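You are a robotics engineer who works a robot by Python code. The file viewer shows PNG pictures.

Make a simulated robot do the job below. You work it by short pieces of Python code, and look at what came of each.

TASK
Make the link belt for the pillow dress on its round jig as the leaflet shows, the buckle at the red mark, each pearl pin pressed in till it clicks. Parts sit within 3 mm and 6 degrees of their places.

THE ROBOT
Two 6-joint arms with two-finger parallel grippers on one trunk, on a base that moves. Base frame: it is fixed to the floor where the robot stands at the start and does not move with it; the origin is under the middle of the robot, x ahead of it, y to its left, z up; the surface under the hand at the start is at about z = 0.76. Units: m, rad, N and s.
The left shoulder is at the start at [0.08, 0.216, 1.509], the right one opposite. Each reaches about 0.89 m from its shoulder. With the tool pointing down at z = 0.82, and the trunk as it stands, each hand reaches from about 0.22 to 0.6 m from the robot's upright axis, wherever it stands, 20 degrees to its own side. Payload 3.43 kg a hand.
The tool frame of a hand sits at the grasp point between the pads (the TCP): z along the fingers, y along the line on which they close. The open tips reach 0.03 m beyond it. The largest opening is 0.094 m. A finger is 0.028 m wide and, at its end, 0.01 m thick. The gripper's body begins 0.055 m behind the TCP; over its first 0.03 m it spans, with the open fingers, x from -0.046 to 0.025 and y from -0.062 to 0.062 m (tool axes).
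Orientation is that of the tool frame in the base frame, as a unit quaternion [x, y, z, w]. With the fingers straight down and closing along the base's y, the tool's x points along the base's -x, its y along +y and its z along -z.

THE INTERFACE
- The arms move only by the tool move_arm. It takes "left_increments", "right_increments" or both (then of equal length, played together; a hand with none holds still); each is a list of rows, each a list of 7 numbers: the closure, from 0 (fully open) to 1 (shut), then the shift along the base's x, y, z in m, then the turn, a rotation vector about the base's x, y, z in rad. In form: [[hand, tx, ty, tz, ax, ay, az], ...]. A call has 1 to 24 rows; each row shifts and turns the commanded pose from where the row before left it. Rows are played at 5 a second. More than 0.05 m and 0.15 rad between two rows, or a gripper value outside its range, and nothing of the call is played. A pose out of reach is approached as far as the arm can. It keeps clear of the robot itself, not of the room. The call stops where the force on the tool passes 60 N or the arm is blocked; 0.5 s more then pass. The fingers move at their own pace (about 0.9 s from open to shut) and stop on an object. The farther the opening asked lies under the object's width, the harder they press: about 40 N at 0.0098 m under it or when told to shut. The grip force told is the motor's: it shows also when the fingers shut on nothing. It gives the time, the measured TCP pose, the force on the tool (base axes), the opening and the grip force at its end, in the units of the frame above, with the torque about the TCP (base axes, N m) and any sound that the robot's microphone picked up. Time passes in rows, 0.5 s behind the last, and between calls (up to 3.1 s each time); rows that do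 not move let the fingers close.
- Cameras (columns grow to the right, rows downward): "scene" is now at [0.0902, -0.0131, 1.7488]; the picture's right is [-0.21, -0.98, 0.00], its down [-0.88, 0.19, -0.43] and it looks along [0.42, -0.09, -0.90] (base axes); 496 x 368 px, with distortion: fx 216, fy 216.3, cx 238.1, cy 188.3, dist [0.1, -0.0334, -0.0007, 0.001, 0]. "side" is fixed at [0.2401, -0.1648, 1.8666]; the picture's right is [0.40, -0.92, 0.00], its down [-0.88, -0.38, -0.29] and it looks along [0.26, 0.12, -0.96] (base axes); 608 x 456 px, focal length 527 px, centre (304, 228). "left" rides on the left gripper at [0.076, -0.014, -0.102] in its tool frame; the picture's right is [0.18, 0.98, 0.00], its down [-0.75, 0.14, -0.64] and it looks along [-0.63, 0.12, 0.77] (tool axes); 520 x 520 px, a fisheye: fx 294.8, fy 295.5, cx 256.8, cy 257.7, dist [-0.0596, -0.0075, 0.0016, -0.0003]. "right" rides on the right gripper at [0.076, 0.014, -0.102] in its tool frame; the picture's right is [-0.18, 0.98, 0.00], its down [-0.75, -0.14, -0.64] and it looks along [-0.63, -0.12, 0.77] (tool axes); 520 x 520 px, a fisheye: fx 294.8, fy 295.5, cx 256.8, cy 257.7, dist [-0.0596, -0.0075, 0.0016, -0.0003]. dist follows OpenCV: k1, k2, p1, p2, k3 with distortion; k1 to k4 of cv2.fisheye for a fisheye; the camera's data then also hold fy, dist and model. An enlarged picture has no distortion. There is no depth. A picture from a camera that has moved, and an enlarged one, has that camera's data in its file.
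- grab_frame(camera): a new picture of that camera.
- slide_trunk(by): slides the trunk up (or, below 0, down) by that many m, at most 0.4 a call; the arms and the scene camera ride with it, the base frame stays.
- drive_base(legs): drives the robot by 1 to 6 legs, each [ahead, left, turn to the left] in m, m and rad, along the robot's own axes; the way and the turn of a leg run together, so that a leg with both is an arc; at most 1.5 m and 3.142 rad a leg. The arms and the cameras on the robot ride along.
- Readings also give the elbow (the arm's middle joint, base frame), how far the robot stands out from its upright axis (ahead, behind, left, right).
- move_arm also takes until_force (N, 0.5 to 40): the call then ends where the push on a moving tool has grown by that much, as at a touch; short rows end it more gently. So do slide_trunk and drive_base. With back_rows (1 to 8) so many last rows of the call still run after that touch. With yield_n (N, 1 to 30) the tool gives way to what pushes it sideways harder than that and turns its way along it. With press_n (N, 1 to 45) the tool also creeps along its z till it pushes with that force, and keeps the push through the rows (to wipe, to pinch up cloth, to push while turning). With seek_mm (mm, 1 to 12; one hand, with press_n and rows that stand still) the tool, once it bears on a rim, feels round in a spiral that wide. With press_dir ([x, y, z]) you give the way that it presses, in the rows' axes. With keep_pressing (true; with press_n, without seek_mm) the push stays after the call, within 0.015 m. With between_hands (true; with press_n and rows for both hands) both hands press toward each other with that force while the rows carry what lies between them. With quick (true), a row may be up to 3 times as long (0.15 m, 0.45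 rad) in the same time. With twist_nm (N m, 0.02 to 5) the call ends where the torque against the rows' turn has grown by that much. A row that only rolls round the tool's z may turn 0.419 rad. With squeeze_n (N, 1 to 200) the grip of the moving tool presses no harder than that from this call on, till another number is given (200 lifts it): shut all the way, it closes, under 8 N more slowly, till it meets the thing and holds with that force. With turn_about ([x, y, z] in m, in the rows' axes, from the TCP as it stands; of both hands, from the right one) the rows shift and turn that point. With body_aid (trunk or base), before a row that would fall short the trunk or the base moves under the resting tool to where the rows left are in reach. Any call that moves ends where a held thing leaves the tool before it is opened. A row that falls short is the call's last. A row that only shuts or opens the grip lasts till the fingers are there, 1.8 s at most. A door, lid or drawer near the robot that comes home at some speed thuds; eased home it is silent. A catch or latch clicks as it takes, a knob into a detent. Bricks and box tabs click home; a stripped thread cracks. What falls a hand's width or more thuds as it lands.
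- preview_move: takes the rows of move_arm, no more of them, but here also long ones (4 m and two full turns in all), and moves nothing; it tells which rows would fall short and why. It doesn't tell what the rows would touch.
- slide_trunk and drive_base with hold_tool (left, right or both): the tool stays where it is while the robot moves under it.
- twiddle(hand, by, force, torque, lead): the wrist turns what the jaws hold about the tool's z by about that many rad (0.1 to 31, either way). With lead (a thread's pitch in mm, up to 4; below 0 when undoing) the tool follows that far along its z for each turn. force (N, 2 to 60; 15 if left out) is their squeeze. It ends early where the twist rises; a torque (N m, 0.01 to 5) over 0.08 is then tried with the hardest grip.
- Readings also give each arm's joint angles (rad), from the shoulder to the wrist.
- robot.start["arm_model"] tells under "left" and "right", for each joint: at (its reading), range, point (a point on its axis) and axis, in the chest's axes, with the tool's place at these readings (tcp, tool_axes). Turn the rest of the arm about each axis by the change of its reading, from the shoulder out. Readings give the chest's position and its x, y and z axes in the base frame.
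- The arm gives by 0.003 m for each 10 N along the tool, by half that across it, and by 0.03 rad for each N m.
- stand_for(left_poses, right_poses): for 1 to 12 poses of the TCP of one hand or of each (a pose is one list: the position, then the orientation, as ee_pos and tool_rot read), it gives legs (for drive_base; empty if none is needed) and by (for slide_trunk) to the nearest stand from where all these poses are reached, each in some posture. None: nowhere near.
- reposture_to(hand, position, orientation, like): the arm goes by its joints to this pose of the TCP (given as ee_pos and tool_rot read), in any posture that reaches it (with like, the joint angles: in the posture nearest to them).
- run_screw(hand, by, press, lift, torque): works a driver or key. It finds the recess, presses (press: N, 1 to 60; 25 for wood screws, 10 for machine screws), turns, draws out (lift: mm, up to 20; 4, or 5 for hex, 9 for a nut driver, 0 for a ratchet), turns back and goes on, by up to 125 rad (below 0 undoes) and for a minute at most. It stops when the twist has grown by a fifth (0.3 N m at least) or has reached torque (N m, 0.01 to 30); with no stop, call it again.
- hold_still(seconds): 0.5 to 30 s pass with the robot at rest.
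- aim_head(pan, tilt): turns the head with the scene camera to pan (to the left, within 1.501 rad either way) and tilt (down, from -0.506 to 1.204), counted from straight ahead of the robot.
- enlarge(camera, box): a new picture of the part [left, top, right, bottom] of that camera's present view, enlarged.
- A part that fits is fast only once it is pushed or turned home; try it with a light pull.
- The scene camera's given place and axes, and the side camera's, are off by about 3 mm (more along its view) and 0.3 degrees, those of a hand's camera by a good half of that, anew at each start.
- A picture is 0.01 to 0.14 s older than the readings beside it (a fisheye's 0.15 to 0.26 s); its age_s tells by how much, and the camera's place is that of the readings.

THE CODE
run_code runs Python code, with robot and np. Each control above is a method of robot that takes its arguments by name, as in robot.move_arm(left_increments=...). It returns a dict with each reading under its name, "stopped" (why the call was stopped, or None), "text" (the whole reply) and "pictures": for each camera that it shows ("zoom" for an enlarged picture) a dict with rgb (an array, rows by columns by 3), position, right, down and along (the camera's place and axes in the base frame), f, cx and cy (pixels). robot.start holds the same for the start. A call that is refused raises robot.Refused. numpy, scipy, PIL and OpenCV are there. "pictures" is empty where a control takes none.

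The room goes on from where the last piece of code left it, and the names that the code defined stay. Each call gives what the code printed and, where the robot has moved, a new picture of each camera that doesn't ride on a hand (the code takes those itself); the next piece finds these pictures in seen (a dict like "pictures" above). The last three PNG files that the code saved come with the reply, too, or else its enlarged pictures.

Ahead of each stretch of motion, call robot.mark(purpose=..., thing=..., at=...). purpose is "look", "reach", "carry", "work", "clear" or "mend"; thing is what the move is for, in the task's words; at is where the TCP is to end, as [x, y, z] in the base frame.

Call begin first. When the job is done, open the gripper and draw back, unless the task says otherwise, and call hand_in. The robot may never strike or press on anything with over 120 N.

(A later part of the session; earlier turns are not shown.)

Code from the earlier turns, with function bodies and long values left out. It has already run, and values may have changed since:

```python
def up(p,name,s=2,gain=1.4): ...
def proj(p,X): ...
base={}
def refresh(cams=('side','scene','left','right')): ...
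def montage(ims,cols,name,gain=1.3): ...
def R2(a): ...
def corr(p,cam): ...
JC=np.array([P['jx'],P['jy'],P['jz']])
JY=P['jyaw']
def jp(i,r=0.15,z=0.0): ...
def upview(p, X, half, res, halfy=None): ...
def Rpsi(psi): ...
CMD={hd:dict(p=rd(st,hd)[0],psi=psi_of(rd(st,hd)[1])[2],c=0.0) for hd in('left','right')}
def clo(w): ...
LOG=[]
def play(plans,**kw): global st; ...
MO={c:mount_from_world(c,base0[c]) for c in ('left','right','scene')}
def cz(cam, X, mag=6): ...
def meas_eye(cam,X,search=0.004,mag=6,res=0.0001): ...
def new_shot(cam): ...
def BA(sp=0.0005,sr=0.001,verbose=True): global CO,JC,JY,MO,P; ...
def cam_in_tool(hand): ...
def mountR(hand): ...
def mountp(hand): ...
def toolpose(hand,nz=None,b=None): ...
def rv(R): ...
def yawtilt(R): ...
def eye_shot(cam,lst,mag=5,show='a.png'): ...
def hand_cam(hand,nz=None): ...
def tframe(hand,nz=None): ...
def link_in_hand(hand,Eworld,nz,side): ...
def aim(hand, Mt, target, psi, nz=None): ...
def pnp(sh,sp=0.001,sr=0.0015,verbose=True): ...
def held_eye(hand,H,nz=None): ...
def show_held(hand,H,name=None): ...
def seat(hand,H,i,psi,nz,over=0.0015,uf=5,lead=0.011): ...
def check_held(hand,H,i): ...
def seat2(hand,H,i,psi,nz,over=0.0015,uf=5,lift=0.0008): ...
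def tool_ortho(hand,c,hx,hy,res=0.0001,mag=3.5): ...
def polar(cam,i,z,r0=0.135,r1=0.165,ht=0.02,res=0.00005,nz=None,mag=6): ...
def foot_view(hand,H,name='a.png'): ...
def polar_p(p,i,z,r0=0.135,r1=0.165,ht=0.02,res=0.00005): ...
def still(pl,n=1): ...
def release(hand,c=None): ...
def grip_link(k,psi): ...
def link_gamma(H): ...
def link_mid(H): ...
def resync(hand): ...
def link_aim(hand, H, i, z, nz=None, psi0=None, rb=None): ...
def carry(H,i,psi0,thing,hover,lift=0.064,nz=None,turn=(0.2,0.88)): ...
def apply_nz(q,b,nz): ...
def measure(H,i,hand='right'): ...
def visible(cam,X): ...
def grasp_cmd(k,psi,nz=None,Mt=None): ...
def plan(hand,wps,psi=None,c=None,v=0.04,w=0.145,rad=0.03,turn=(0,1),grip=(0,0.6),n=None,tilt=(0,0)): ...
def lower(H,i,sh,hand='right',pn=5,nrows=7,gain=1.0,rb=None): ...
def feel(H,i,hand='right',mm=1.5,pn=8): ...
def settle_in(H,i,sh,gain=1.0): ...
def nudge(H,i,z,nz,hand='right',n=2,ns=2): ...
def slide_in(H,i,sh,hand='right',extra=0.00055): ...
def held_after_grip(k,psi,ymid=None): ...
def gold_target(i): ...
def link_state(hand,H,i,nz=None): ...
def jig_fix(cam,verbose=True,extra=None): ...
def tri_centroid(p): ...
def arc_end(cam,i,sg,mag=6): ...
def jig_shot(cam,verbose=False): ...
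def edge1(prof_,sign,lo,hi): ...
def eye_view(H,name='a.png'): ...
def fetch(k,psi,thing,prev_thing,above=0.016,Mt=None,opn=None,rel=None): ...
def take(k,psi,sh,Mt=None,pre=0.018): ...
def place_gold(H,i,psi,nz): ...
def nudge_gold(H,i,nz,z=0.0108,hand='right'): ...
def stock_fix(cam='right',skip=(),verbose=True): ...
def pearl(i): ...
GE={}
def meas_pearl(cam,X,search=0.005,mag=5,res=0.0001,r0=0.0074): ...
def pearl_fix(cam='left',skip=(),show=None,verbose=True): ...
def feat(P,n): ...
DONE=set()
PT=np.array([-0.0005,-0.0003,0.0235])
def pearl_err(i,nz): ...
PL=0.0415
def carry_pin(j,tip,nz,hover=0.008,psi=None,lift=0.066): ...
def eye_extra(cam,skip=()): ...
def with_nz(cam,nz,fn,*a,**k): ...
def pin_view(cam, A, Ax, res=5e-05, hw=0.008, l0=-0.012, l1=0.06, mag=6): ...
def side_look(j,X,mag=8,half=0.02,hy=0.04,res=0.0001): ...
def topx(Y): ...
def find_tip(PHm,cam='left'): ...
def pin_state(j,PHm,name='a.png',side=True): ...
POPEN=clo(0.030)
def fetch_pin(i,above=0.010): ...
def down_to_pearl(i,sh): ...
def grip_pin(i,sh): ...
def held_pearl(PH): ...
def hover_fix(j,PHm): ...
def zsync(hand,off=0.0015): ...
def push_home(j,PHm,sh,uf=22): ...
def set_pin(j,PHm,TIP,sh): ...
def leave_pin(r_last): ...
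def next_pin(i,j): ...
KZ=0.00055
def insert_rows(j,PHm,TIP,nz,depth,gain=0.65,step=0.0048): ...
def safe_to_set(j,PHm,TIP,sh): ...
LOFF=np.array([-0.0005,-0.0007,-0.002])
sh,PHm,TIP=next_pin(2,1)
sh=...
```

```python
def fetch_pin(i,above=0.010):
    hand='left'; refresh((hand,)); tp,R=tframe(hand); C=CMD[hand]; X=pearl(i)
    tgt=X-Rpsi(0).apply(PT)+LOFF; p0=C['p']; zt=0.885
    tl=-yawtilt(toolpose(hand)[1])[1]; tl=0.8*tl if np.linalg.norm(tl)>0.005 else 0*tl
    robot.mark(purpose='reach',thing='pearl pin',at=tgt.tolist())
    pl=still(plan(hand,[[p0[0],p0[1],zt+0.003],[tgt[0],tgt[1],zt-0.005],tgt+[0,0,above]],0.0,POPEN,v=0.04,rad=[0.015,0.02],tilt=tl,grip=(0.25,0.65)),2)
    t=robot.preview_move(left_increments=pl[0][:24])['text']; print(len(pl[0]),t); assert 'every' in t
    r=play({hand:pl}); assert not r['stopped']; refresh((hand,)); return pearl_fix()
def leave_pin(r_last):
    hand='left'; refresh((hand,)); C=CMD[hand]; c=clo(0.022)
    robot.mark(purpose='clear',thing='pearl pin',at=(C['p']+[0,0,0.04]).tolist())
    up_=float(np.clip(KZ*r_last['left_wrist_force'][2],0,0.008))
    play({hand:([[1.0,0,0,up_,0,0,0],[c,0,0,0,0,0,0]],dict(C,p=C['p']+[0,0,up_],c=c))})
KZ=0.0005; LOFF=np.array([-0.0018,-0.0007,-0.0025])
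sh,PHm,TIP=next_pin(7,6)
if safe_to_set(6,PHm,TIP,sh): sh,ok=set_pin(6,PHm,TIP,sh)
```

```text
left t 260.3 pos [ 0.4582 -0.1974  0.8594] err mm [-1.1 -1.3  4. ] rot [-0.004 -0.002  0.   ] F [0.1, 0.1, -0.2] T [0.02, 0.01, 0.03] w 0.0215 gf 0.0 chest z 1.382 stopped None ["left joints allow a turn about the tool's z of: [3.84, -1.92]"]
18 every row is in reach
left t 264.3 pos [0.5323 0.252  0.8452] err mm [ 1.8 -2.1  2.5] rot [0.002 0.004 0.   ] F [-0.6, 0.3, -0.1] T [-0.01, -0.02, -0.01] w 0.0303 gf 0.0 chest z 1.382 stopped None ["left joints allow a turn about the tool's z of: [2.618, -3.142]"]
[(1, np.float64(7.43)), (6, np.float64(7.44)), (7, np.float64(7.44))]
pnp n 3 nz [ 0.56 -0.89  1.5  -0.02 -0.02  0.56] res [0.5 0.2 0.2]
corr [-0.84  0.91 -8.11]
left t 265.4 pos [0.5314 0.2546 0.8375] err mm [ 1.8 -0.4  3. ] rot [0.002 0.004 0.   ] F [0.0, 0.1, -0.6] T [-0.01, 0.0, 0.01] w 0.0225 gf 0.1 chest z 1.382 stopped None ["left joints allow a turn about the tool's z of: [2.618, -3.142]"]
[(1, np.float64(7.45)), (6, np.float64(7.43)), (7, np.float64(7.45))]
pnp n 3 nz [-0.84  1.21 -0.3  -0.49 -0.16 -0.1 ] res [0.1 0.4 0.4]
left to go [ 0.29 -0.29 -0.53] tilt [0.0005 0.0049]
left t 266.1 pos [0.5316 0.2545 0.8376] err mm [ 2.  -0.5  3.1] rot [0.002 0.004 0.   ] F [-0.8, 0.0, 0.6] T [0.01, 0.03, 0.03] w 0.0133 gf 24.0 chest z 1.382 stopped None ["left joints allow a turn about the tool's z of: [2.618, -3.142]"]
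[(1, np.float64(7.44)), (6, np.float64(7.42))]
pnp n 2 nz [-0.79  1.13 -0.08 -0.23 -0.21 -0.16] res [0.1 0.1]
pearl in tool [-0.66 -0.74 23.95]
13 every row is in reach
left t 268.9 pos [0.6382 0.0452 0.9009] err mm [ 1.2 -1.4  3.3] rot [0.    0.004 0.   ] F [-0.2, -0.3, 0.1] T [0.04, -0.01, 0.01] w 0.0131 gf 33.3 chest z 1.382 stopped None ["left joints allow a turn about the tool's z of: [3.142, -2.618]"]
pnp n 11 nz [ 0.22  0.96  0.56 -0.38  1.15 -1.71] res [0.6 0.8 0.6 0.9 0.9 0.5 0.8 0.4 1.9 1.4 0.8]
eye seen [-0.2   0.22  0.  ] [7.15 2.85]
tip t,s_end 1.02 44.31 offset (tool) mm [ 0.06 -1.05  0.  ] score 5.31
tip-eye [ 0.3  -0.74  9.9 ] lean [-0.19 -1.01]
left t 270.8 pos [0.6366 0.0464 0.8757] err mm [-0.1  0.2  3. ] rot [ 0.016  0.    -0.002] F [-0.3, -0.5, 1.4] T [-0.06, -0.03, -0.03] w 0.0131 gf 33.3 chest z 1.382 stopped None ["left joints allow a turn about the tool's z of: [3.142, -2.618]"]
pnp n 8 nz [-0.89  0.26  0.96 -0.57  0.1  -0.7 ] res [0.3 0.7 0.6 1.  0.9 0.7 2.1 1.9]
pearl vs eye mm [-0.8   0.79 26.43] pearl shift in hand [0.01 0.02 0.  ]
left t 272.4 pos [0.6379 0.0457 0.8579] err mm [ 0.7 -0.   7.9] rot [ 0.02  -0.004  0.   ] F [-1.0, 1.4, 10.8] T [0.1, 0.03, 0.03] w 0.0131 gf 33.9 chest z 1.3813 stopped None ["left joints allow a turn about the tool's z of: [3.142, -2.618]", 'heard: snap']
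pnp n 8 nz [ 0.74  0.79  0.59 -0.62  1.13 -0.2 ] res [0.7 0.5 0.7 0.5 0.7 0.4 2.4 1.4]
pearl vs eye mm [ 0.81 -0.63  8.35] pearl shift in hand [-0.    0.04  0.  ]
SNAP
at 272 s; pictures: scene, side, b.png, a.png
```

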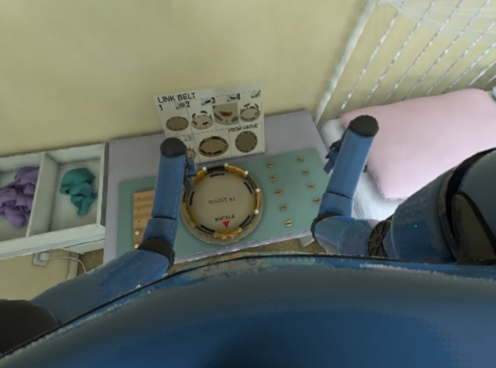

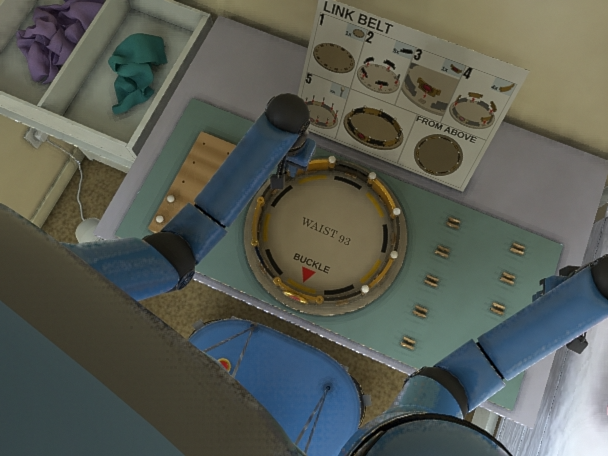

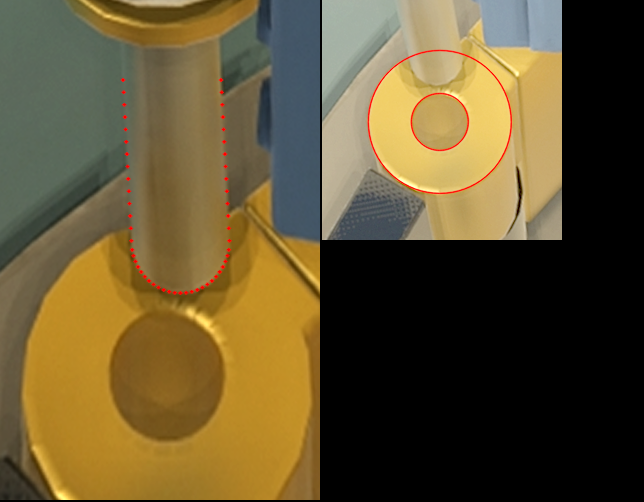

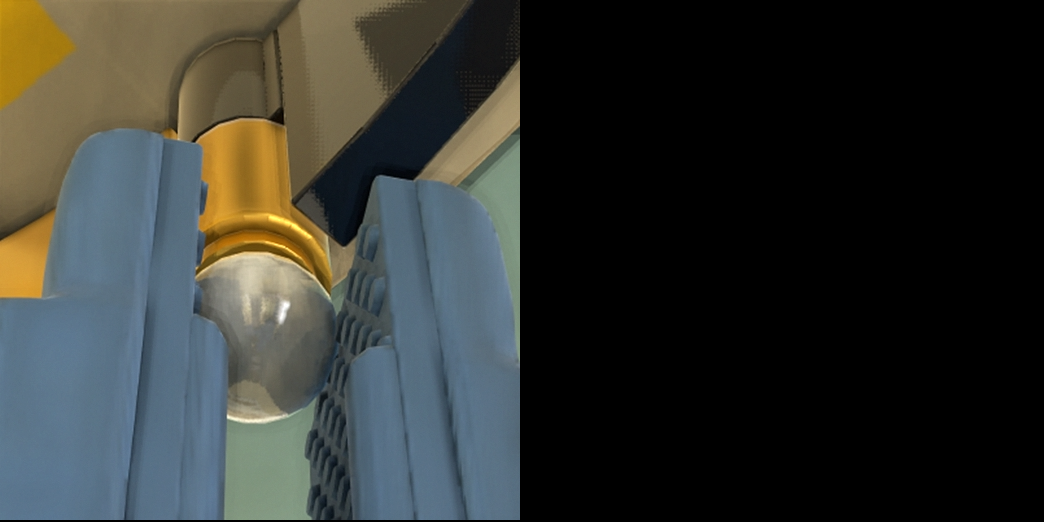

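```python
sh,PHm,TIP=next_pin(1,0)
if safe_to_set(0,PHm,TIP,sh): sh,ok=set_pin(0,PHm,TIP,sh)
```

```text
left t 273.2 pos [0.6374 0.0448 0.8575] err mm [ 0.2 -0.9  2.1] rot [ 0.02  -0.002  0.   ] F [0.1, -0.9, -0.5] T [-0.02, 0.02, -0.01] w 0.0221 gf 0.0 chest z 1.3813 stopped None ["left joints allow a turn about the tool's z of: [3.142, -2.618]"]
11 every row is in reach
left t 275.5 pos [0.4822 0.1946 0.8454] err mm [1.9 0.3 2.7] rot [0.004 0.002 0.002] F [0.3, -0.9, -0.8] T [-0.01, -0.02, 0.05] w 0.0298 gf 0.1 chest z 1.3813 stopped None ["left joints allow a turn about the tool's z of: [2.793, -3.142]"]
[(0, np.float64(7.42)), (1, np.float64(7.43)), (5, np.float64(7.43)), ('eye', 7)]
pnp n 4 nz [ 0.95  0.8   1.   -0.25  1.01 -0.98] res [0.2 0.2 0.1 0.7]
corr [-2.75 -0.71 -8.32]
left t 276.4 pos [0.4792 0.1923 0.8369] err mm [ 1.7 -1.3  2.6] rot [0.008 0.004 0.002] F [-0.3, -0.5, 0.1] T [0.02, 0.01, 0.03] w 0.0218 gf 0.0 chest z 1.3813 stopped None ["left joints allow a turn about the tool's z of: [2.793, -3.142]"]
[(0, np.float64(7.45)), (1, np.float64(7.46)), (5, np.float64(7.43)), (6, np.float64(7.44))]
pnp n 4 nz [ 0.27 -0.4   0.89  0.25  0.13 -0.34] res [0.2 0.2 0.2 0.4]
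left to go [2.33 0.88 0.21] tilt [0.0066 0.0049]
left t 277.5 pos [0.4792 0.1931 0.8357] err mm [ 0.3 -1.1  1.2] rot [0.008 0.004 0.002] F [-0.3, -0.3, 1.0] T [0.0, 0.0, 0.02] w 0.0127 gf 39.8 chest z 1.3813 stopped None ["left joints allow a turn about the tool's z of: [2.793, -3.142]"]
[(0, np.float64(7.43)), (5, np.float64(7.44)), (6, np.float64(7.43))]
pnp n 3 nz [-0.06  0.18  0.4  -0.06 -0.32  0.42] res [0.3 0.3 0.1]
pearl in tool [-1.7  -0.73 23.12]
16 every row is in reach
left t 280.8 pos [ 0.406  -0.1206  0.9002] err mm [1.  1.5 2.7] rot [0.004 0.002 0.002] F [-0.1, -0.3, -1.0] T [-0.03, 0.0, 0.01] w 0.0127 gf 40.0 chest z 1.3813 stopped None ["left joints allow a turn about the tool's z of: [3.84, -2.094]"]
pnp n 9 nz [-0.39  0.05  1.25 -0.3  -0.    0.63] res [0.6 0.1 1.3 1.  0.8 0.3 0.6 0.9 0.5]
eye seen [-0.19 -0.    0.  ] [7.19 2.84]
tip t,s_end 0.28 45.1 offset (tool) mm [ 0.56 -0.38 -0.  ] score 6.2
tip-eye [0.75 1.4  8.68] lean [-0.59 -0.17]
left t 282.2 pos [ 0.4058 -0.1218  0.8769] err mm [1.7 1.3 3.1] rot [0.006 0.    0.002] F [0.4, 0.5, 2.7] T [0.02, -0.04, 0.05] w 0.0127 gf 40.5 chest z 1.3814 stopped None ["left joints allow a turn about the tool's z of: [3.84, -1.92]"]
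pnp n 5 nz [-0.44  0.9   0.61 -0.68 -0.01 -1.12] res [0.4 0.6 0.3 0.7 0.8]
pearl vs eye mm [ 0.36 -0.32 28.42] pearl shift in hand [ 0.03 -0.18  0.  ]
left t 283.7 pos [ 0.4061 -0.1228  0.8574] err mm [2.  0.3 8.2] rot [ 0.004 -0.002  0.002] F [-0.8, 2.0, 15.9] T [0.06, -0.01, -0.01] w 0.0127 gf 40.4 chest z 1.3811 stopped None ["left joints allow a turn about the tool's z of: [3.84, -1.92]", 'heard: snap']
pnp n 3 nz [ 0.7  -0.18  0.89  0.15  0.25 -0.63] res [0.3 0.2 0.4]
pearl vs eye mm [ 0.06 -0.39  8.3 ] pearl shift in hand [-0.19  0.03  0.  ]
SNAP
at 284 s; pictures: scene, side, b.png, a.png
```

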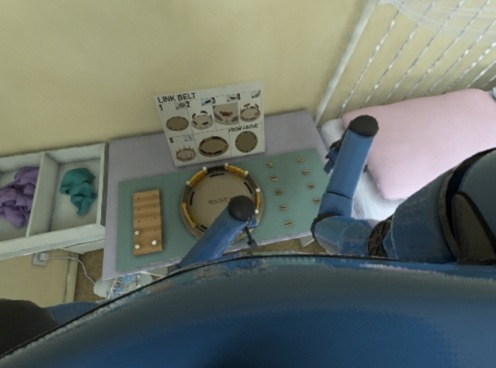

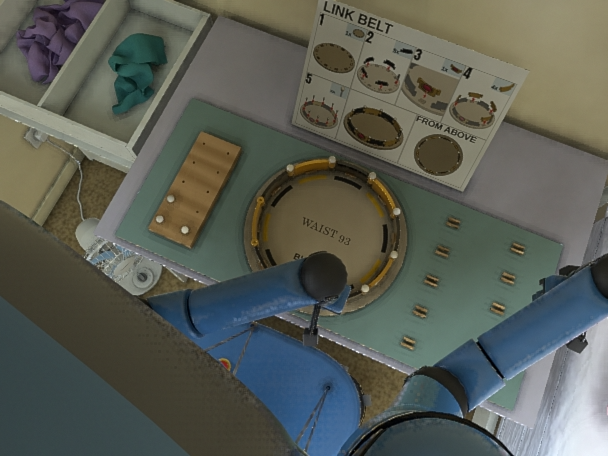

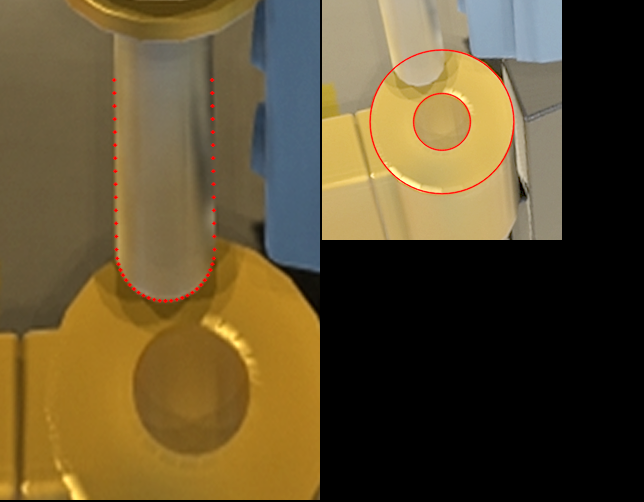

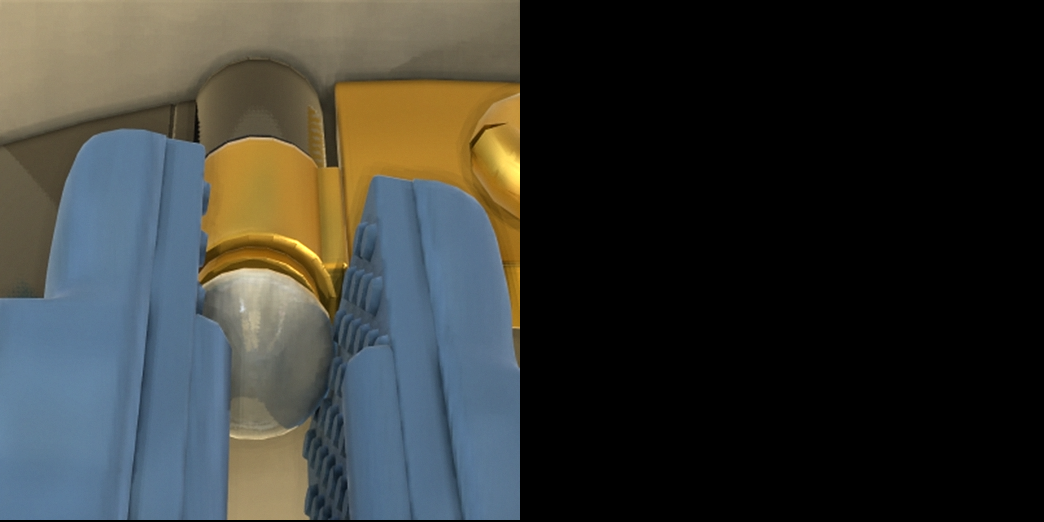

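```python
def leave_pin(r_last):
    hand='left'; refresh((hand,)); C=CMD[hand]; c=clo(0.022)
    robot.mark(purpose='clear',thing='pearl pin',at=(C['p']+[0,0,0.04]).tolist())
    up_=float(np.clip(KZ*r_last['left_wrist_force'][2],0,0.0048))
    play({hand:([[1.0,0,0,up_,0,0,0],[c,0,0,0,0,0,0]],dict(C,p=C['p']+[0,0,up_],c=c))})
sh,PHm,TIP=next_pin(6,9)
if safe_to_set(9,PHm,TIP,sh): sh,ok=set_pin(9,PHm,TIP,sh)
```

```text
left t 284.8 pos [ 0.4047 -0.1239  0.8545] err mm [ 0.6 -0.8  0.5] rot [0.004 0.    0.002] F [0.4, -0.2, 0.6] T [0.0, 0.04, 0.0] w 0.0217 gf 0.0 chest z 1.3807 stopped None ["left joints allow a turn about the tool's z of: [3.84, -1.92]"]
16 every row is in reach
left t 288.2 pos [0.4796 0.2555 0.8445] err mm [-0.9  1.2  1.8] rot [0.    0.002 0.002] F [0.9, 0.4, 0.0] T [-0.02, -0.03, 0.01] w 0.0294 gf 0.0 chest z 1.3807 stopped None ["left joints allow a turn about the tool's z of: [2.618, -3.316]"]
[(0, np.float64(7.43)), (5, np.float64(7.43)), (6, np.float64(7.42))]
pnp n 3 nz [-0.27 -0.64 -0.18 -0.01 -0.03  0.1 ] res [0.3 0.4 0.3]
corr [ 1.   -1.69 -8.35]
left t 289.1 pos [0.4826 0.2535 0.8369] err mm [1.1 0.9 2.6] rot [0.    0.002 0.002] F [0.3, 0.0, 0.9] T [-0.02, -0.01, 0.02] w 0.0216 gf 0.0 chest z 1.3807 stopped None ["left joints allow a turn about the tool's z of: [2.618, -3.316]"]
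[(0, np.float64(7.43)), (5, np.float64(7.42)), (6, np.float64(7.45))]
pnp n 3 nz [ 1.23  1.16 -0.41 -0.14  0.38 -0.16] res [0.3 0.2 0.1]
left to go [-1.81 -0.17 -0.1 ] tilt [0.0004 0.0009]
left t 290.1 pos [0.4827 0.2533 0.8371] err mm [1.2 0.7 2.8] rot [0.    0.002 0.002] F [0.3, 0.3, -0.1] T [-0.04, 0.04, -0.01] w 0.0129 gf 31.2 chest z 1.3807 stopped None ["left joints allow a turn about the tool's z of: [2.618, -3.316]"]
[(0, np.float64(7.43)), (5, np.float64(7.42))]
pnp n 2 nz [ 1.12  0.62  0.12 -0.15  0.38 -0.11] res [0.2 0.2]
pearl in tool [ 1.17 -0.69 23.07]
15 every row is in reach
left t 293.2 pos [ 0.4078 -0.0305  0.8998] err mm [0.  0.2 2.5] rot [0.    0.002 0.002] F [-0.1, 0.3, 0.1] T [-0.01, 0.02, 0.01] w 0.0129 gf 31.6 chest z 1.3807 stopped None ["left joints allow a turn about the tool's z of: [3.665, -2.269]"]
pnp n 6 nz [ 0.71 -0.26  1.09 -0.14  0.37  0.19] res [0.6 0.5 0.2 0.9 0.7 0.3]
eye seen [0.32 0.33 0.  ] [7.2  2.83]
tip t,s_end -1.14 43.93 offset (tool) mm [ 0.26  1.11 -0.  ] score 6.45
tip-eye [-2.16 -0.89  9.75] lean [-0.31  1.12]
left t 294.9 pos [ 0.4113 -0.0277  0.8758] err mm [1.9 1.  3.2] rot [-0.022  0.006  0.002] F [0.3, 0.7, 1.8] T [0.01, 0.03, 0.01] w 0.0129 gf 31.7 chest z 1.3807 stopped None ["left joints allow a turn about the tool's z of: [3.665, -2.269]"]
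pnp n 6 nz [ 0.37 -0.5   1.2   0.08  0.37 -0.41] res [0.9 0.3 0.2 1.1 0.7 0.6]
pearl vs eye mm [ 1.49  0.39 27.91] pearl shift in hand [0.02 0.1  0.  ]
left t 296.4 pos [ 0.4094 -0.0271  0.8584] err mm [0.9 1.8 9.9] rot [-0.026  0.     0.002] F [-0.4, -0.8, 15.5] T [-0.03, 0.04, 0.01] w 0.0129 gf 31.7 chest z 1.3817 stopped None ["left joints allow a turn about the tool's z of: [3.665, -2.269]", 'heard: snap']
pnp n 5 nz [0.34 0.79 0.82 0.23 0.87 1.31] res [0.8 0.4 1.  1.1 0.7]
pearl vs eye mm [0.68 0.49 7.67] pearl shift in hand [-0.24  0.05  0.  ]
SNAP
at 296 s; pictures: scene, side, b.png, a.png
```

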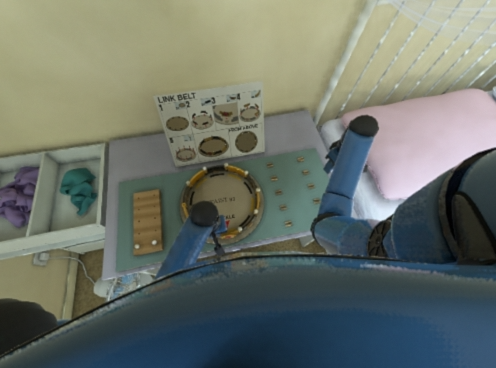

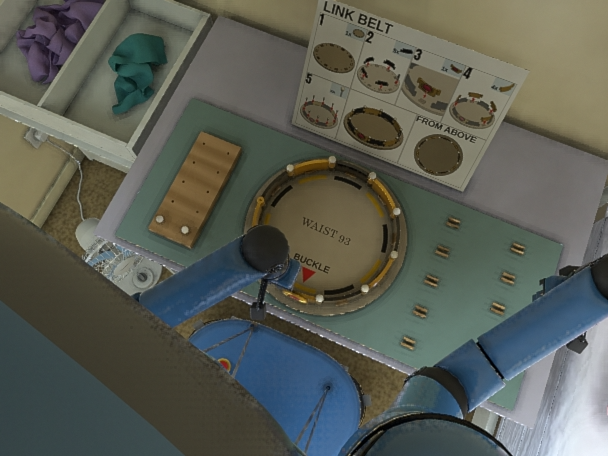

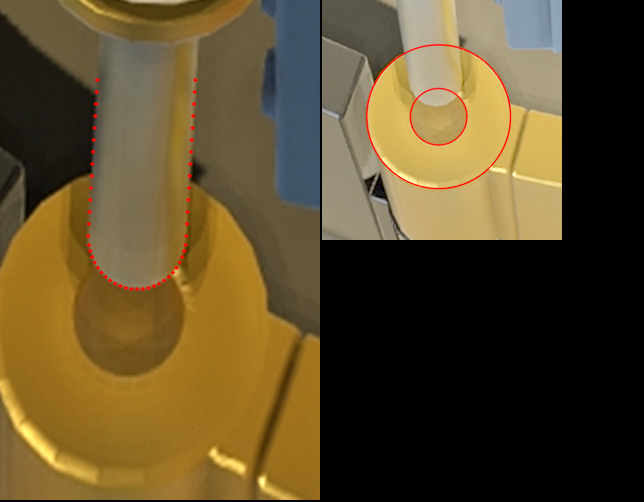

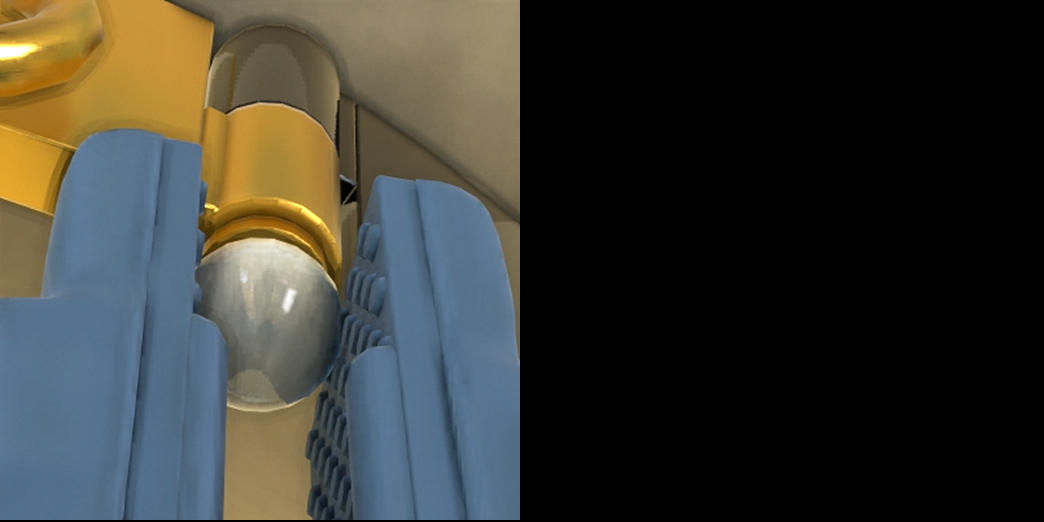

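```python
KZ=0.0005
def leave_pin(r_last):
    hand='left'; refresh((hand,)); C=CMD[hand]; c=clo(0.022)
    robot.mark(purpose='clear',thing='pearl pin',at=(C['p']+[0,0,0.04]).tolist())
    up_=float(np.clip(KZ*r_last['left_wrist_force'][2],0,0.0058))
    play({hand:([[1.0,0,0,up_,0,0,0],[c,0,0,0,0,0,0]],dict(C,p=C['p']+[0,0,up_],c=c))})
LOFF=np.array([-0.0012,-0.0012,-0.002])
sh,PHm,TIP=next_pin(0,8)
if safe_to_set(8,PHm,TIP,sh): sh,ok=set_pin(8,PHm,TIP,sh)
```

```text
left t 297.3 pos [ 0.4108 -0.0285  0.8572] err mm [2.3 0.4 2.9] rot [-0.026  0.002  0.002] F [-0.1, -0.3, -0.5] T [0.05, -0.01, -0.02] w 0.0222 gf 0.0 chest z 1.3815 stopped None ["left joints allow a turn about the tool's z of: [3.665, -2.269]"]
11 every row is in reach
left t 299.7 pos [0.4329 0.1954 0.8459] err mm [2.  1.4 2.7] rot [-0.004  0.002  0.002] F [1.3, 0.5, -0.3] T [-0.01, -0.02, -0.02] w 0.03 gf 0.0 chest z 1.3816 stopped None ["left joints allow a turn about the tool's z of: [2.793, -3.142]"]
[(0, np.float64(7.42)), (5, np.float64(7.43)), ('eye', 8)]
pnp n 3 nz [ 0.55 -0.89  1.28  0.25  0.47 -0.21] res [0.1 0.1 0.3]
corr [-2.35  0.12 -7.67]
left t 300.6 pos [0.4309 0.1949 0.8386] err mm [2.4 0.8 3.1] rot [-0.004  0.002  0.002] F [-0.2, -0.6, 0.3] T [-0.02, -0.03, -0.02] w 0.0223 gf 0.0 chest z 1.3816 stopped None ["left joints allow a turn about the tool's z of: [2.793, -3.142]"]
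[(0, np.float64(7.44)), (5, np.float64(7.42)), ('eye', 8)]
pnp n 3 nz [ 0.14 -0.29 -0.2   0.11  0.3  -0.1 ] res [0.2 0.2 0.1]
left to go [-0.46 -0.31 -1.41] tilt [-0.0043  0.0051]
left t 301.9 pos [0.4297 0.1952 0.8373] err mm [1.5 1.3 2.9] rot [-0.004  0.002  0.002] F [0.5, -0.3, 0.1] T [0.01, -0.01, -0.04] w 0.0131 gf 33.9 chest z 1.3816 stopped None ["left joints allow a turn about the tool's z of: [2.793, -3.142]"]
[(5, np.float64(7.42)), ('eye', 8)]
pnp n 2 nz [ 0.3  -0.69  1.48  0.22  0.42 -0.38] res [0.1 0.3]
pearl in tool [-1.78 -0.68 23.8 ]
10 every row is in reach
left t 304.0 pos [0.4632 0.0467 0.8998] err mm [3.5 1.3 2.4] rot [-0.004  0.002  0.002] F [0.5, 0.1, 0.4] T [-0.01, 0.05, 0.01] w 0.013 gf 33.8 chest z 1.3816 stopped None ["left joints allow a turn about the tool's z of: [3.316, -2.618]"]
pnp n 12 nz [-0.4  -0.67  0.85 -0.18  2.01 -0.12] res [0.6 0.5 0.5 0.1 1.1 0.7 0.1 0.6 0.6 0.3 1.4 1.2]
eye seen [-0.12 -0.06  0.  ] [7.17 2.84]
tip t,s_end -0.45 44.17 offset (tool) mm [0.25 0.42 0.  ] score 6.5
tip-eye [ 2.62 -0.69  8.3 ] lean [-0.36  0.32]
left t 305.4 pos [0.46   0.0475 0.8793] err mm [2.6 1.5 5.2] rot [-0.004  0.     0.002] F [0.1, -0.3, 2.1] T [0.01, -0.05, -0.03] w 0.013 gf 33.9 chest z 1.3817 stopped None ["left joints allow a turn about the tool's z of: [3.316, -2.618]"]
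pnp n 11 nz [ 0.75 -0.83 -0.28  0.23 -0.02  0.03] res [0.7 0.6 0.5 0.3 1.2 0.8 0.1 0.4 0.5 1.8 1.1]
pearl vs eye mm [-0.14  0.2  29.35] pearl shift in hand [-0.02  0.07  0.  ]
left t 307.2 pos [0.4611 0.0455 0.8585] err mm [ 3.7 -0.5 10. ] rot [-0.004 -0.004  0.002] F [0.4, 0.4, 16.1] T [0.01, -0.1, -0.01] w 0.013 gf 33.8 chest z 1.3818 stopped None ["left joints allow a turn about the tool's z of: [3.316, -2.618]", 'heard: snap']
pnp n 5 nz [-0.7  -0.31  1.23  0.08  0.12 -0.22] res [0.7 0.4 0.3 0.1 0.6]
pearl vs eye mm [-0.61 -0.54  7.93] pearl shift in hand [-0.05  0.05  0.  ]
SNAP
at 307 s; pictures: scene, side, b.png, a.png
```

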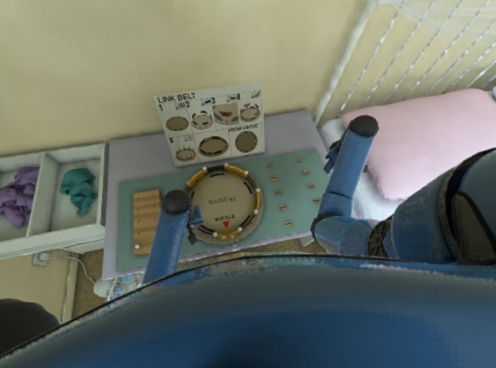

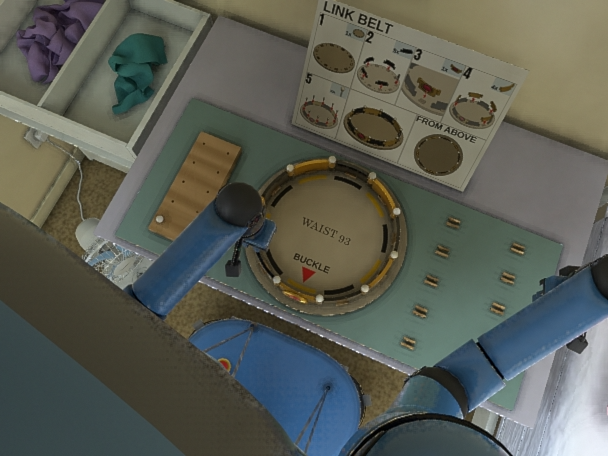

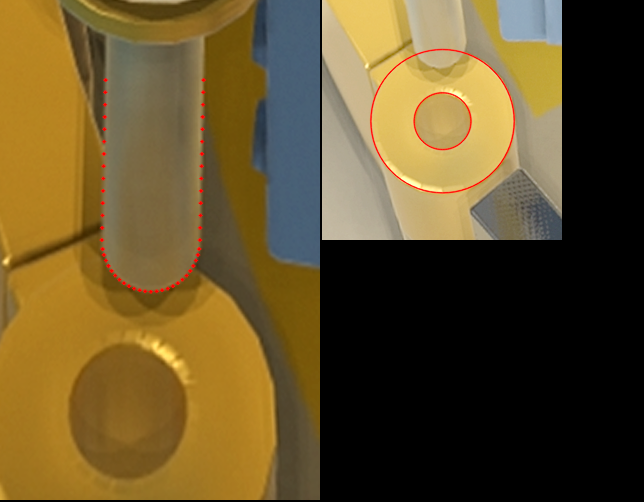

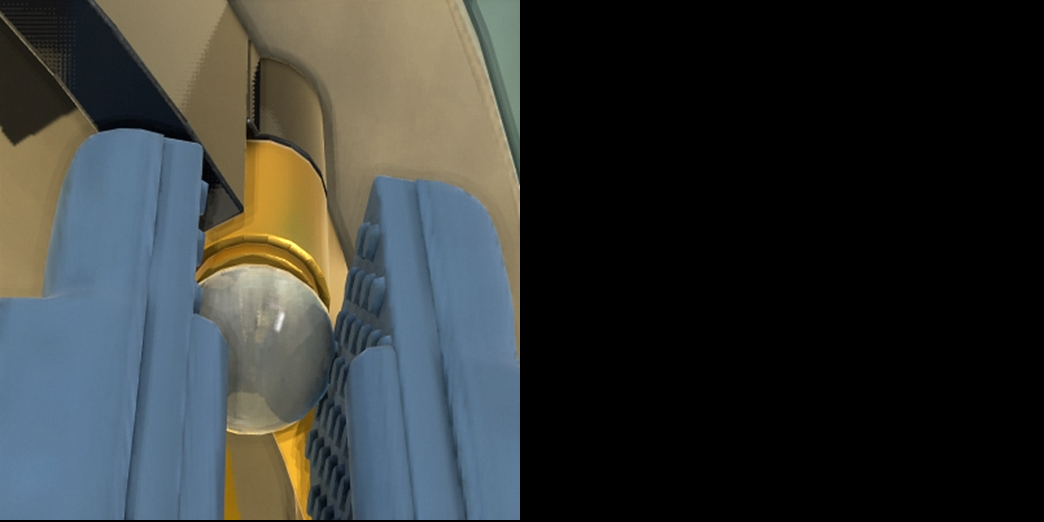

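```python
MO['left']=MO['left']+np.array([0.0002,0,0.00075,-0.0003,0.0004,-0.0004])
LOFF=np.array([-0.0025,-0.0012,-0.002])
sh,PHm,TIP=next_pin(5,7)
if safe_to_set(7,PHm,TIP,sh): sh,ok=set_pin(7,PHm,TIP,sh)
```

```text
left t 308.0 pos [0.4575 0.0455 0.8575] err mm [ 0.1 -0.5  3.2] rot [-0.004 -0.004  0.002] F [0.6, 0.2, -0.3] T [0.02, 0.0, -0.02] w 0.0221 gf 0.0 chest z 1.3807 stopped None ["left joints allow a turn about the tool's z of: [3.316, -2.618]"]
11 every row is in reach
left t 310.3 pos [0.4316 0.2562 0.8474] err mm [1.8 2.2 4.2] rot [-0.004  0.004  0.004] F [-0.7, -0.1, -0.1] T [0.01, -0.01, -0.01] w 0.0299 gf 0.0 chest z 1.3807 stopped None ["left joints allow a turn about the tool's z of: [2.443, -3.316]"]
[(5, np.float64(7.42))]
pnp n 1 nz [ 1.63 -0.88 -0.13  0.29  0.44  0.09] res [0.2]
corr [-0.9  -1.89 -9.96]
left t 311.2 pos [0.432  0.2537 0.8378] err mm [3.1 1.6 4.6] rot [-0.002  0.004  0.004] F [0.0, -0.3, -0.3] T [0.01, 0.0, 0.01] w 0.022 gf 0.0 chest z 1.3807 stopped None ["left joints allow a turn about the tool's z of: [2.618, -3.316]"]
[(5, np.float64(7.51))]
pnp n 1 nz [-0.19  0.65  0.1  -0.21 -0.06 -0.01] res [0.1]
left to go [-0.72  0.23 -1.68] tilt [-0.0026  0.0036]
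left t 312.3 pos [0.4314 0.2546 0.8367] err mm [2.9 2.3 4.8] rot [-0.002  0.004  0.004] F [0.5, -0.2, 1.0] T [0.02, 0.01, 0.02] w 0.0129 gf 39.5 chest z 1.3807 stopped None ["left joints allow a turn about the tool's z of: [2.618, -3.316]"]
no marks
pearl in tool [ 0.38 -0.8  22.12]
12 every row is in reach
left t 314.8 pos [0.5507 0.0729 0.8966] err mm [2.8 0.3 3.1] rot [-0.002  0.004  0.004] F [0.4, -0.8, 0.1] T [-0.02, 0.0, 0.01] w 0.0122 gf 39.8 chest z 1.3807 stopped None ["left joints allow a turn about the tool's z of: [3.142, -2.618]"]
pnp n 12 nz [-1.15 -0.17 -0.61  0.62  1.11 -0.48] res [0.1 0.7 0.7 0.5 0.9 0.6 0.7 0.4 1.1 1.7 0.1 1.1]
eye seen [ 0.15 -0.25  0.  ] [7.15 2.87]
tip t,s_end -0.51 44.01 offset (tool) mm [ 0.19  0.49 -0.  ] score 5.77
tip-eye [-1.19 -0.88  7.08] lean [-0.4   0.46]
left t 316.3 pos [0.5502 0.0738 0.8749] err mm [1.7 0.1 3.5] rot [-0.014 -0.004  0.002] F [-0.6, -1.0, 2.3] T [-0.07, 0.0, 0.02] w 0.0122 gf 40.2 chest z 1.3807 stopped None ["left joints allow a turn about the tool's z of: [3.142, -2.793]"]
pnp n 11 nz [ 0.61  1.49 -0.69 -0.39 -0.23  1.  ] res [0.8 0.3 0.4 0.6 0.8 0.8 0.3 1.4 1.9 0.6 1. ]
pearl vs eye mm [-0.7   0.94 27.2 ] pearl shift in hand [-0.04 -0.19  0.  ]
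left t 317.9 pos [0.5504 0.0748 0.8572] err mm [1.4 1.7 9.2] rot [-0.008 -0.01   0.004] F [-0.1, 1.8, 13.9] T [0.05, -0.02, -0.02] w 0.0122 gf 40.0 chest z 1.381 stopped None ["left joints allow a turn about the tool's z of: [3.142, -2.793]", 'heard: snap']
pnp n 8 nz [-0.13  1.15 -1.06  0.49  0.46  1.41] res [0.4 0.8 1.3 0.4 0.3 1.5 0.2 1.1]
pearl vs eye mm [-0.35  0.15  9.15] pearl shift in hand [-0.03  0.02  0.  ]
SNAP
at 318 s; pictures: scene, side, b.png, a.png
```

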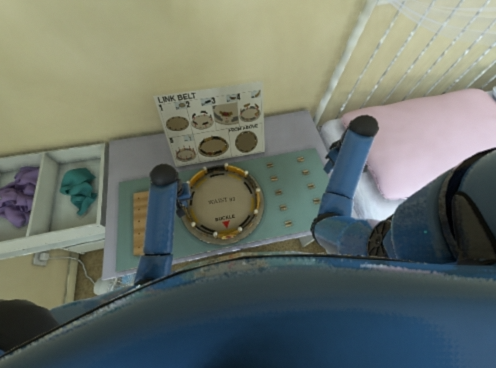

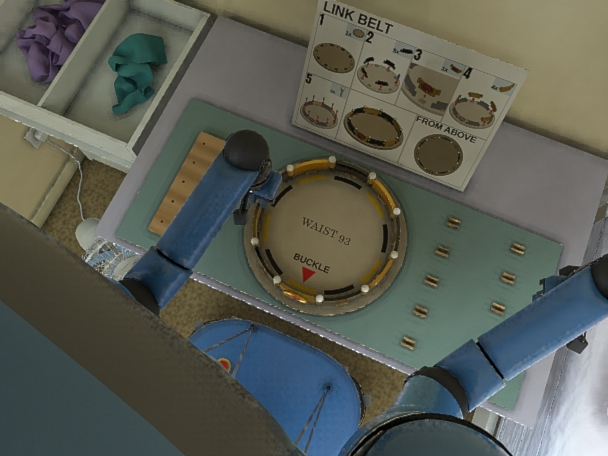

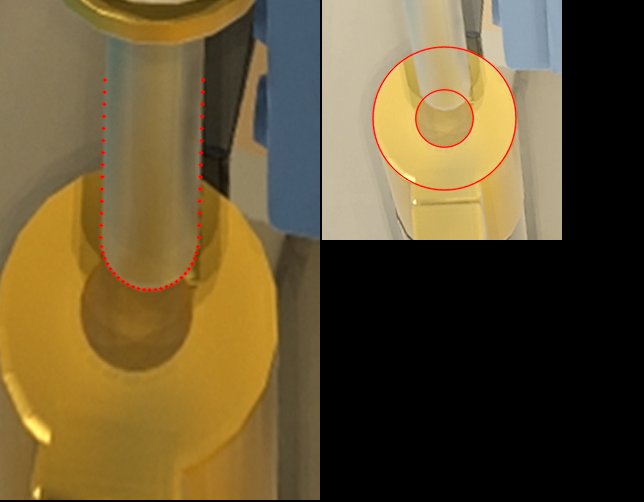

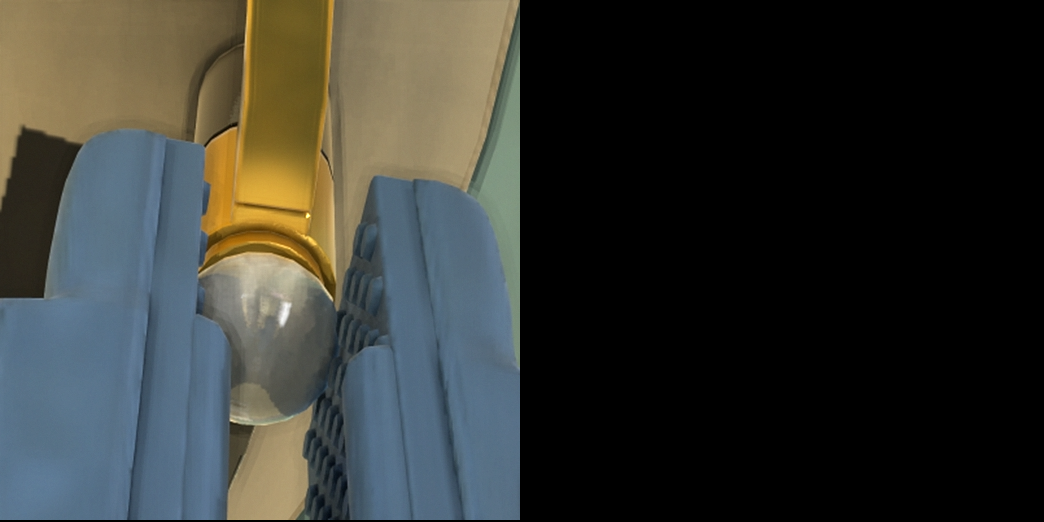

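```python
leave_pin(LOG[-1]); p0=CMD['left']['p']
pl_=still(plan('left',[[p0[0],p0[1],0.895],[0.58,0.29,0.90]],0.0,0.0,rad=0.018,grip=(0.3,0.95)),2)
N=len(pl_[0]); c0=CMD['right']['c']
pr_=([[float(c0*max(0,1-(k+1)/6)),0,0,0,0,0,0] for k in range(N)],dict(CMD['right'],c=0.0))
print(robot.preview_move(left_increments=pl_[0])['text'])
robot.mark(purpose='clear',thing='pearl pin',at=[0.58,0.29,0.90])
r=play({'left':pl_,'right':pr_})
refresh()
up(cz('side',JC+[0,0,0.03],2.4),'a.png',2,1.4)
up(cz('scene',JC+[0,0,0.03],3.6),'b.png',2,1.2)
shS=jig_fix('scene') if False else None
ims=[]
for j in range(10):
    X=jp(j+.5,0.15,0.049); obs=[]; out=[]
    for cam in('side','scene','left','right'):
        b=corr(base['side'],'side') if cam=='side' else hand_cam(cam); u,v=proj(b,X)[0]
        if cam in('left','right') and not(10<u<510 and 10<v<330 and np.hypot(u-257,v-258)<298): continue
        W,r_,im=meas_pearl(cam,X,mag=6,search=0.006)
        if cam=='side':
            d=W-b['position']; Wz=b['position']+d*(X[2]-b['position'][2])/d[2]; a=np.pi+(j+.5)*np.pi/5+JY; out.append(('side rad,tang',(R2(-a)@(Wz-X)[:2]*1000).round(2).tolist(),round(r_*1000,2)))
        else: out.append((cam,((W-X)*1000).round(1).tolist(),round(float(r_)*1000,2)))
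    print(j,out)
```

```text
left t 318.8 pos [0.5507 0.074  0.8546] err mm [1.7 0.9 0.8] rot [-0.012  0.004  0.002] F [-0.1, 0.5, -0.6] T [0.01, 0.03, 0.01] w 0.0216 gf 0.0 chest z 1.3819 stopped None ["left joints allow a turn about the tool's z of: [3.142, -2.793]"]
every row is in reach
left t 320.9 pos [0.5811 0.2942 0.9041] err mm [1.1 4.2 4.1] rot [-0.012  0.002  0.002] F [0.8, 0.4, 1.1] T [0.02, 0.01, -0.02] w 0.0937 gf 0.1 chest z 1.382 stopped None ["left joints allow a turn about the tool's z of: [2.618, -3.316]", "right joints allow a turn about the tool's z of: [3.84, -2.094]"]
right t 320.9 pos [ 0.5633 -0.52    0.9005] err mm [3.3 0.  0.5] rot [ 0.0017 -0.0023  0.003 ] F [-0.2, 0.2, 0.4] T [-0.03, 0.0, 0.01] w 0.0943 gf 0.0 chest z 1.382 stopped None ["left joints allow a turn about the tool's z of: [2.618, -3.316]", "right joints allow a turn about the tool's z of: [3.84, -2.094]"]
0 [('side rad,tang', [-0.04, 0.06], np.float64(7.44)), ('scene', [-0.1, -0.4, 0.0], 7.5)]
1 [('side rad,tang', [-0.13, 0.01], np.float64(7.45)), ('scene', [-0.1, -0.2, -0.0], 7.52)]
2 [('side rad,tang', [-0.38, -0.39], np.float64(7.47)), ('scene', [-0.4, 0.1, -0.2], 7.44)]
3 [('side rad,tang', [-0.12, -0.26], np.float64(7.45)), ('scene', [-0.4, -0.4, -0.1], 7.44), ('right', [0.2, 0.2, 0.5], 7.43)]
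4 [('side rad,tang', [-0.49, -0.09], np.float64(7.44)), ('scene', [-0.5, -0.4, -0.3], 7.44), ('right', [-0.2, 0.2, 0.3], 7.45)]
5 [('side rad,tang', [-0.33, 0.21], np.float64(7.45)), ('scene', [-0.4, -0.3, -0.3], 7.48)]
6 [('side rad,tang', [-0.38, 0.03], np.float64(7.43)), ('scene', [-0.3, -0.7, -0.3], 7.48)]
7 [('side rad,tang', [-0.66, 0.14], np.float64(7.45)), ('scene', [-0.2, -1.0, -0.3], 7.45)]
8 [('side rad,tang', [-0.29, 0.41], np.float64(7.45)), ('scene', [-0.2, -0.8, -0.2], 7.46)]
9 [('side rad,tang', [-0.08, 0.24], np.float64(7.46)), ('scene', [-0.0, -0.6, -0.0], 7.49)]
at 321 s; pictures: scene, side, a.png, b.png
```

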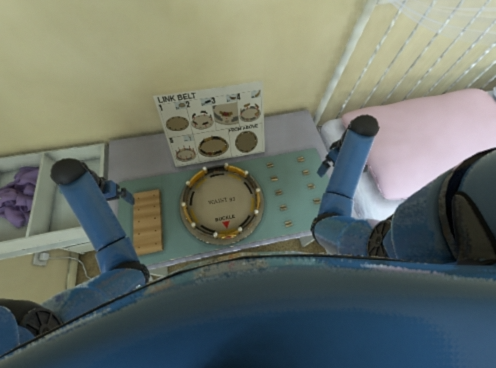

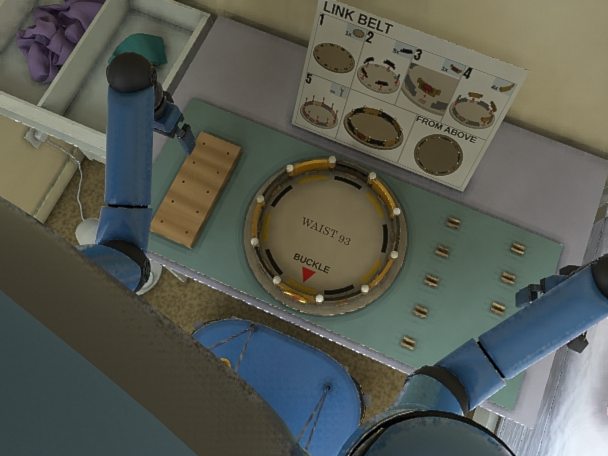

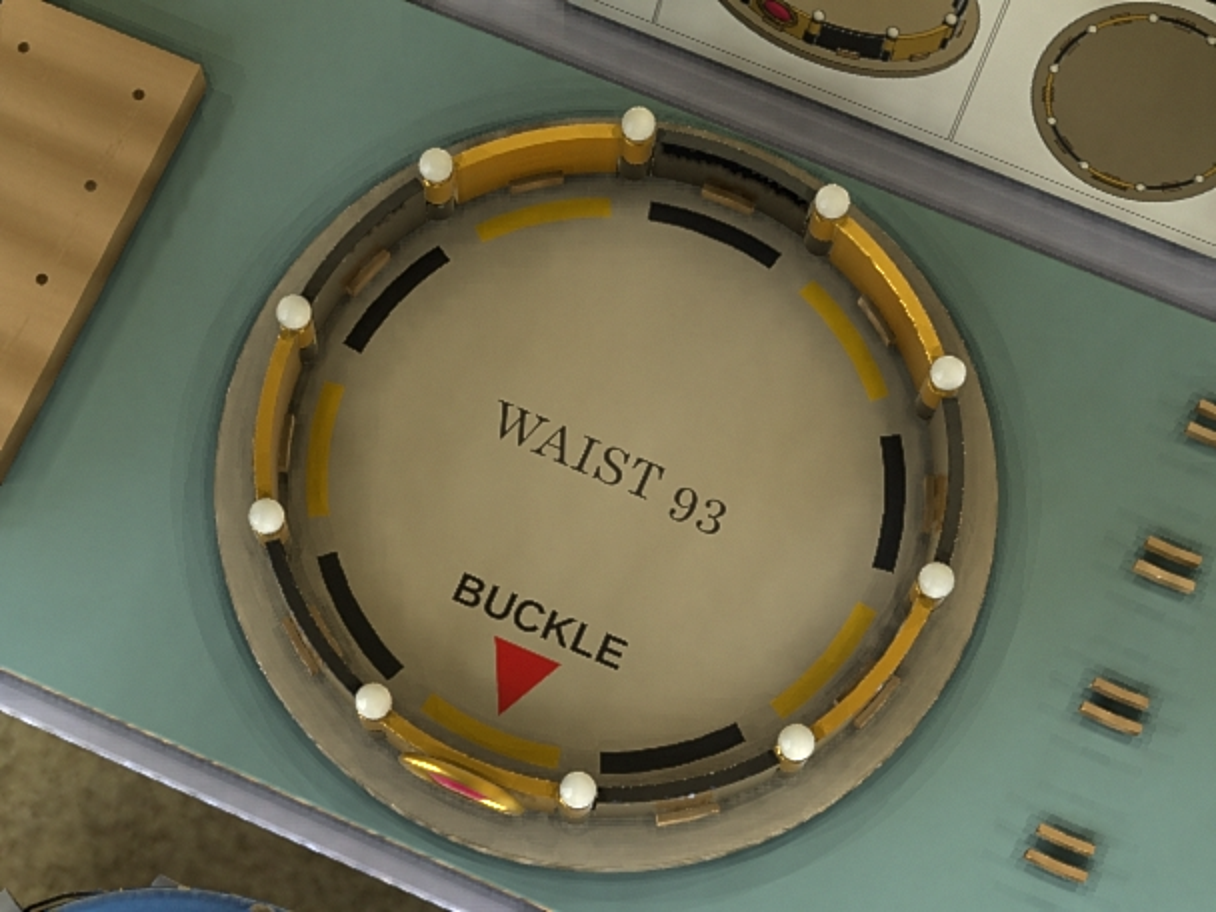

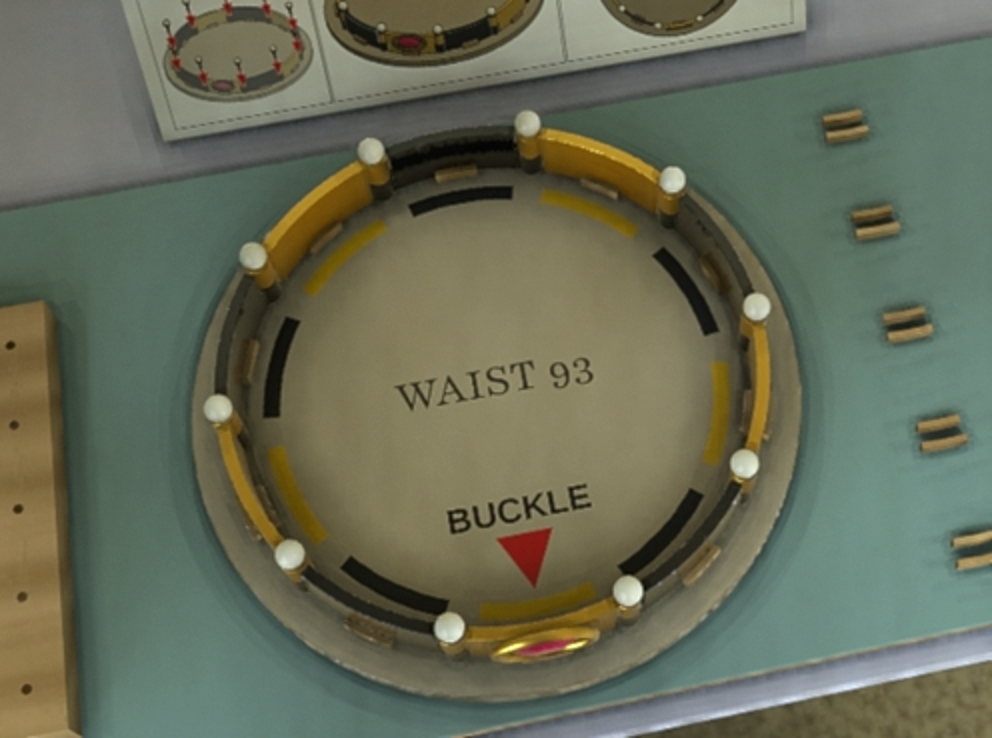

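```python
import io,contextlib
ims=[]
with contextlib.redirect_stdout(io.StringIO()):
    for j in range(10):
        X=jp(j+.5,0.15,0.03); ims.append(upview(cz('scene',X,8),X,0.02,0.00016,0.026))
    for cam,js in(('right',(3,4)),('left',(6,7))):
        for j in js:
            X=jp(j+.5,0.15,0.03); ims.append(upview(cz(cam,X,6),X,0.027,0.000216,0.035))
montage(ims,5,'a.png',1.4)
print(sorted(DONE),[ (r_['clock'],l) for r_ in LOG for l in r_['text'].split('\n') if 'heard' in l])
```

```text
[0, 1, 2, 3, 4, 5, 6, 7, 8, 9] [(205.1, 'heard: snap'), (219.5, 'heard: snap'), (232.9, 'heard: snap'), (246.3, 'heard: snap'), (259.3, 'heard: snap'), (272.4, 'heard: snap'), (283.7, 'heard: snap'), (296.4, 'heard: snap'), (307.2, 'heard: snap'), (317.9, 'heard: snap')]
at 321 s; pictures: a.png
```

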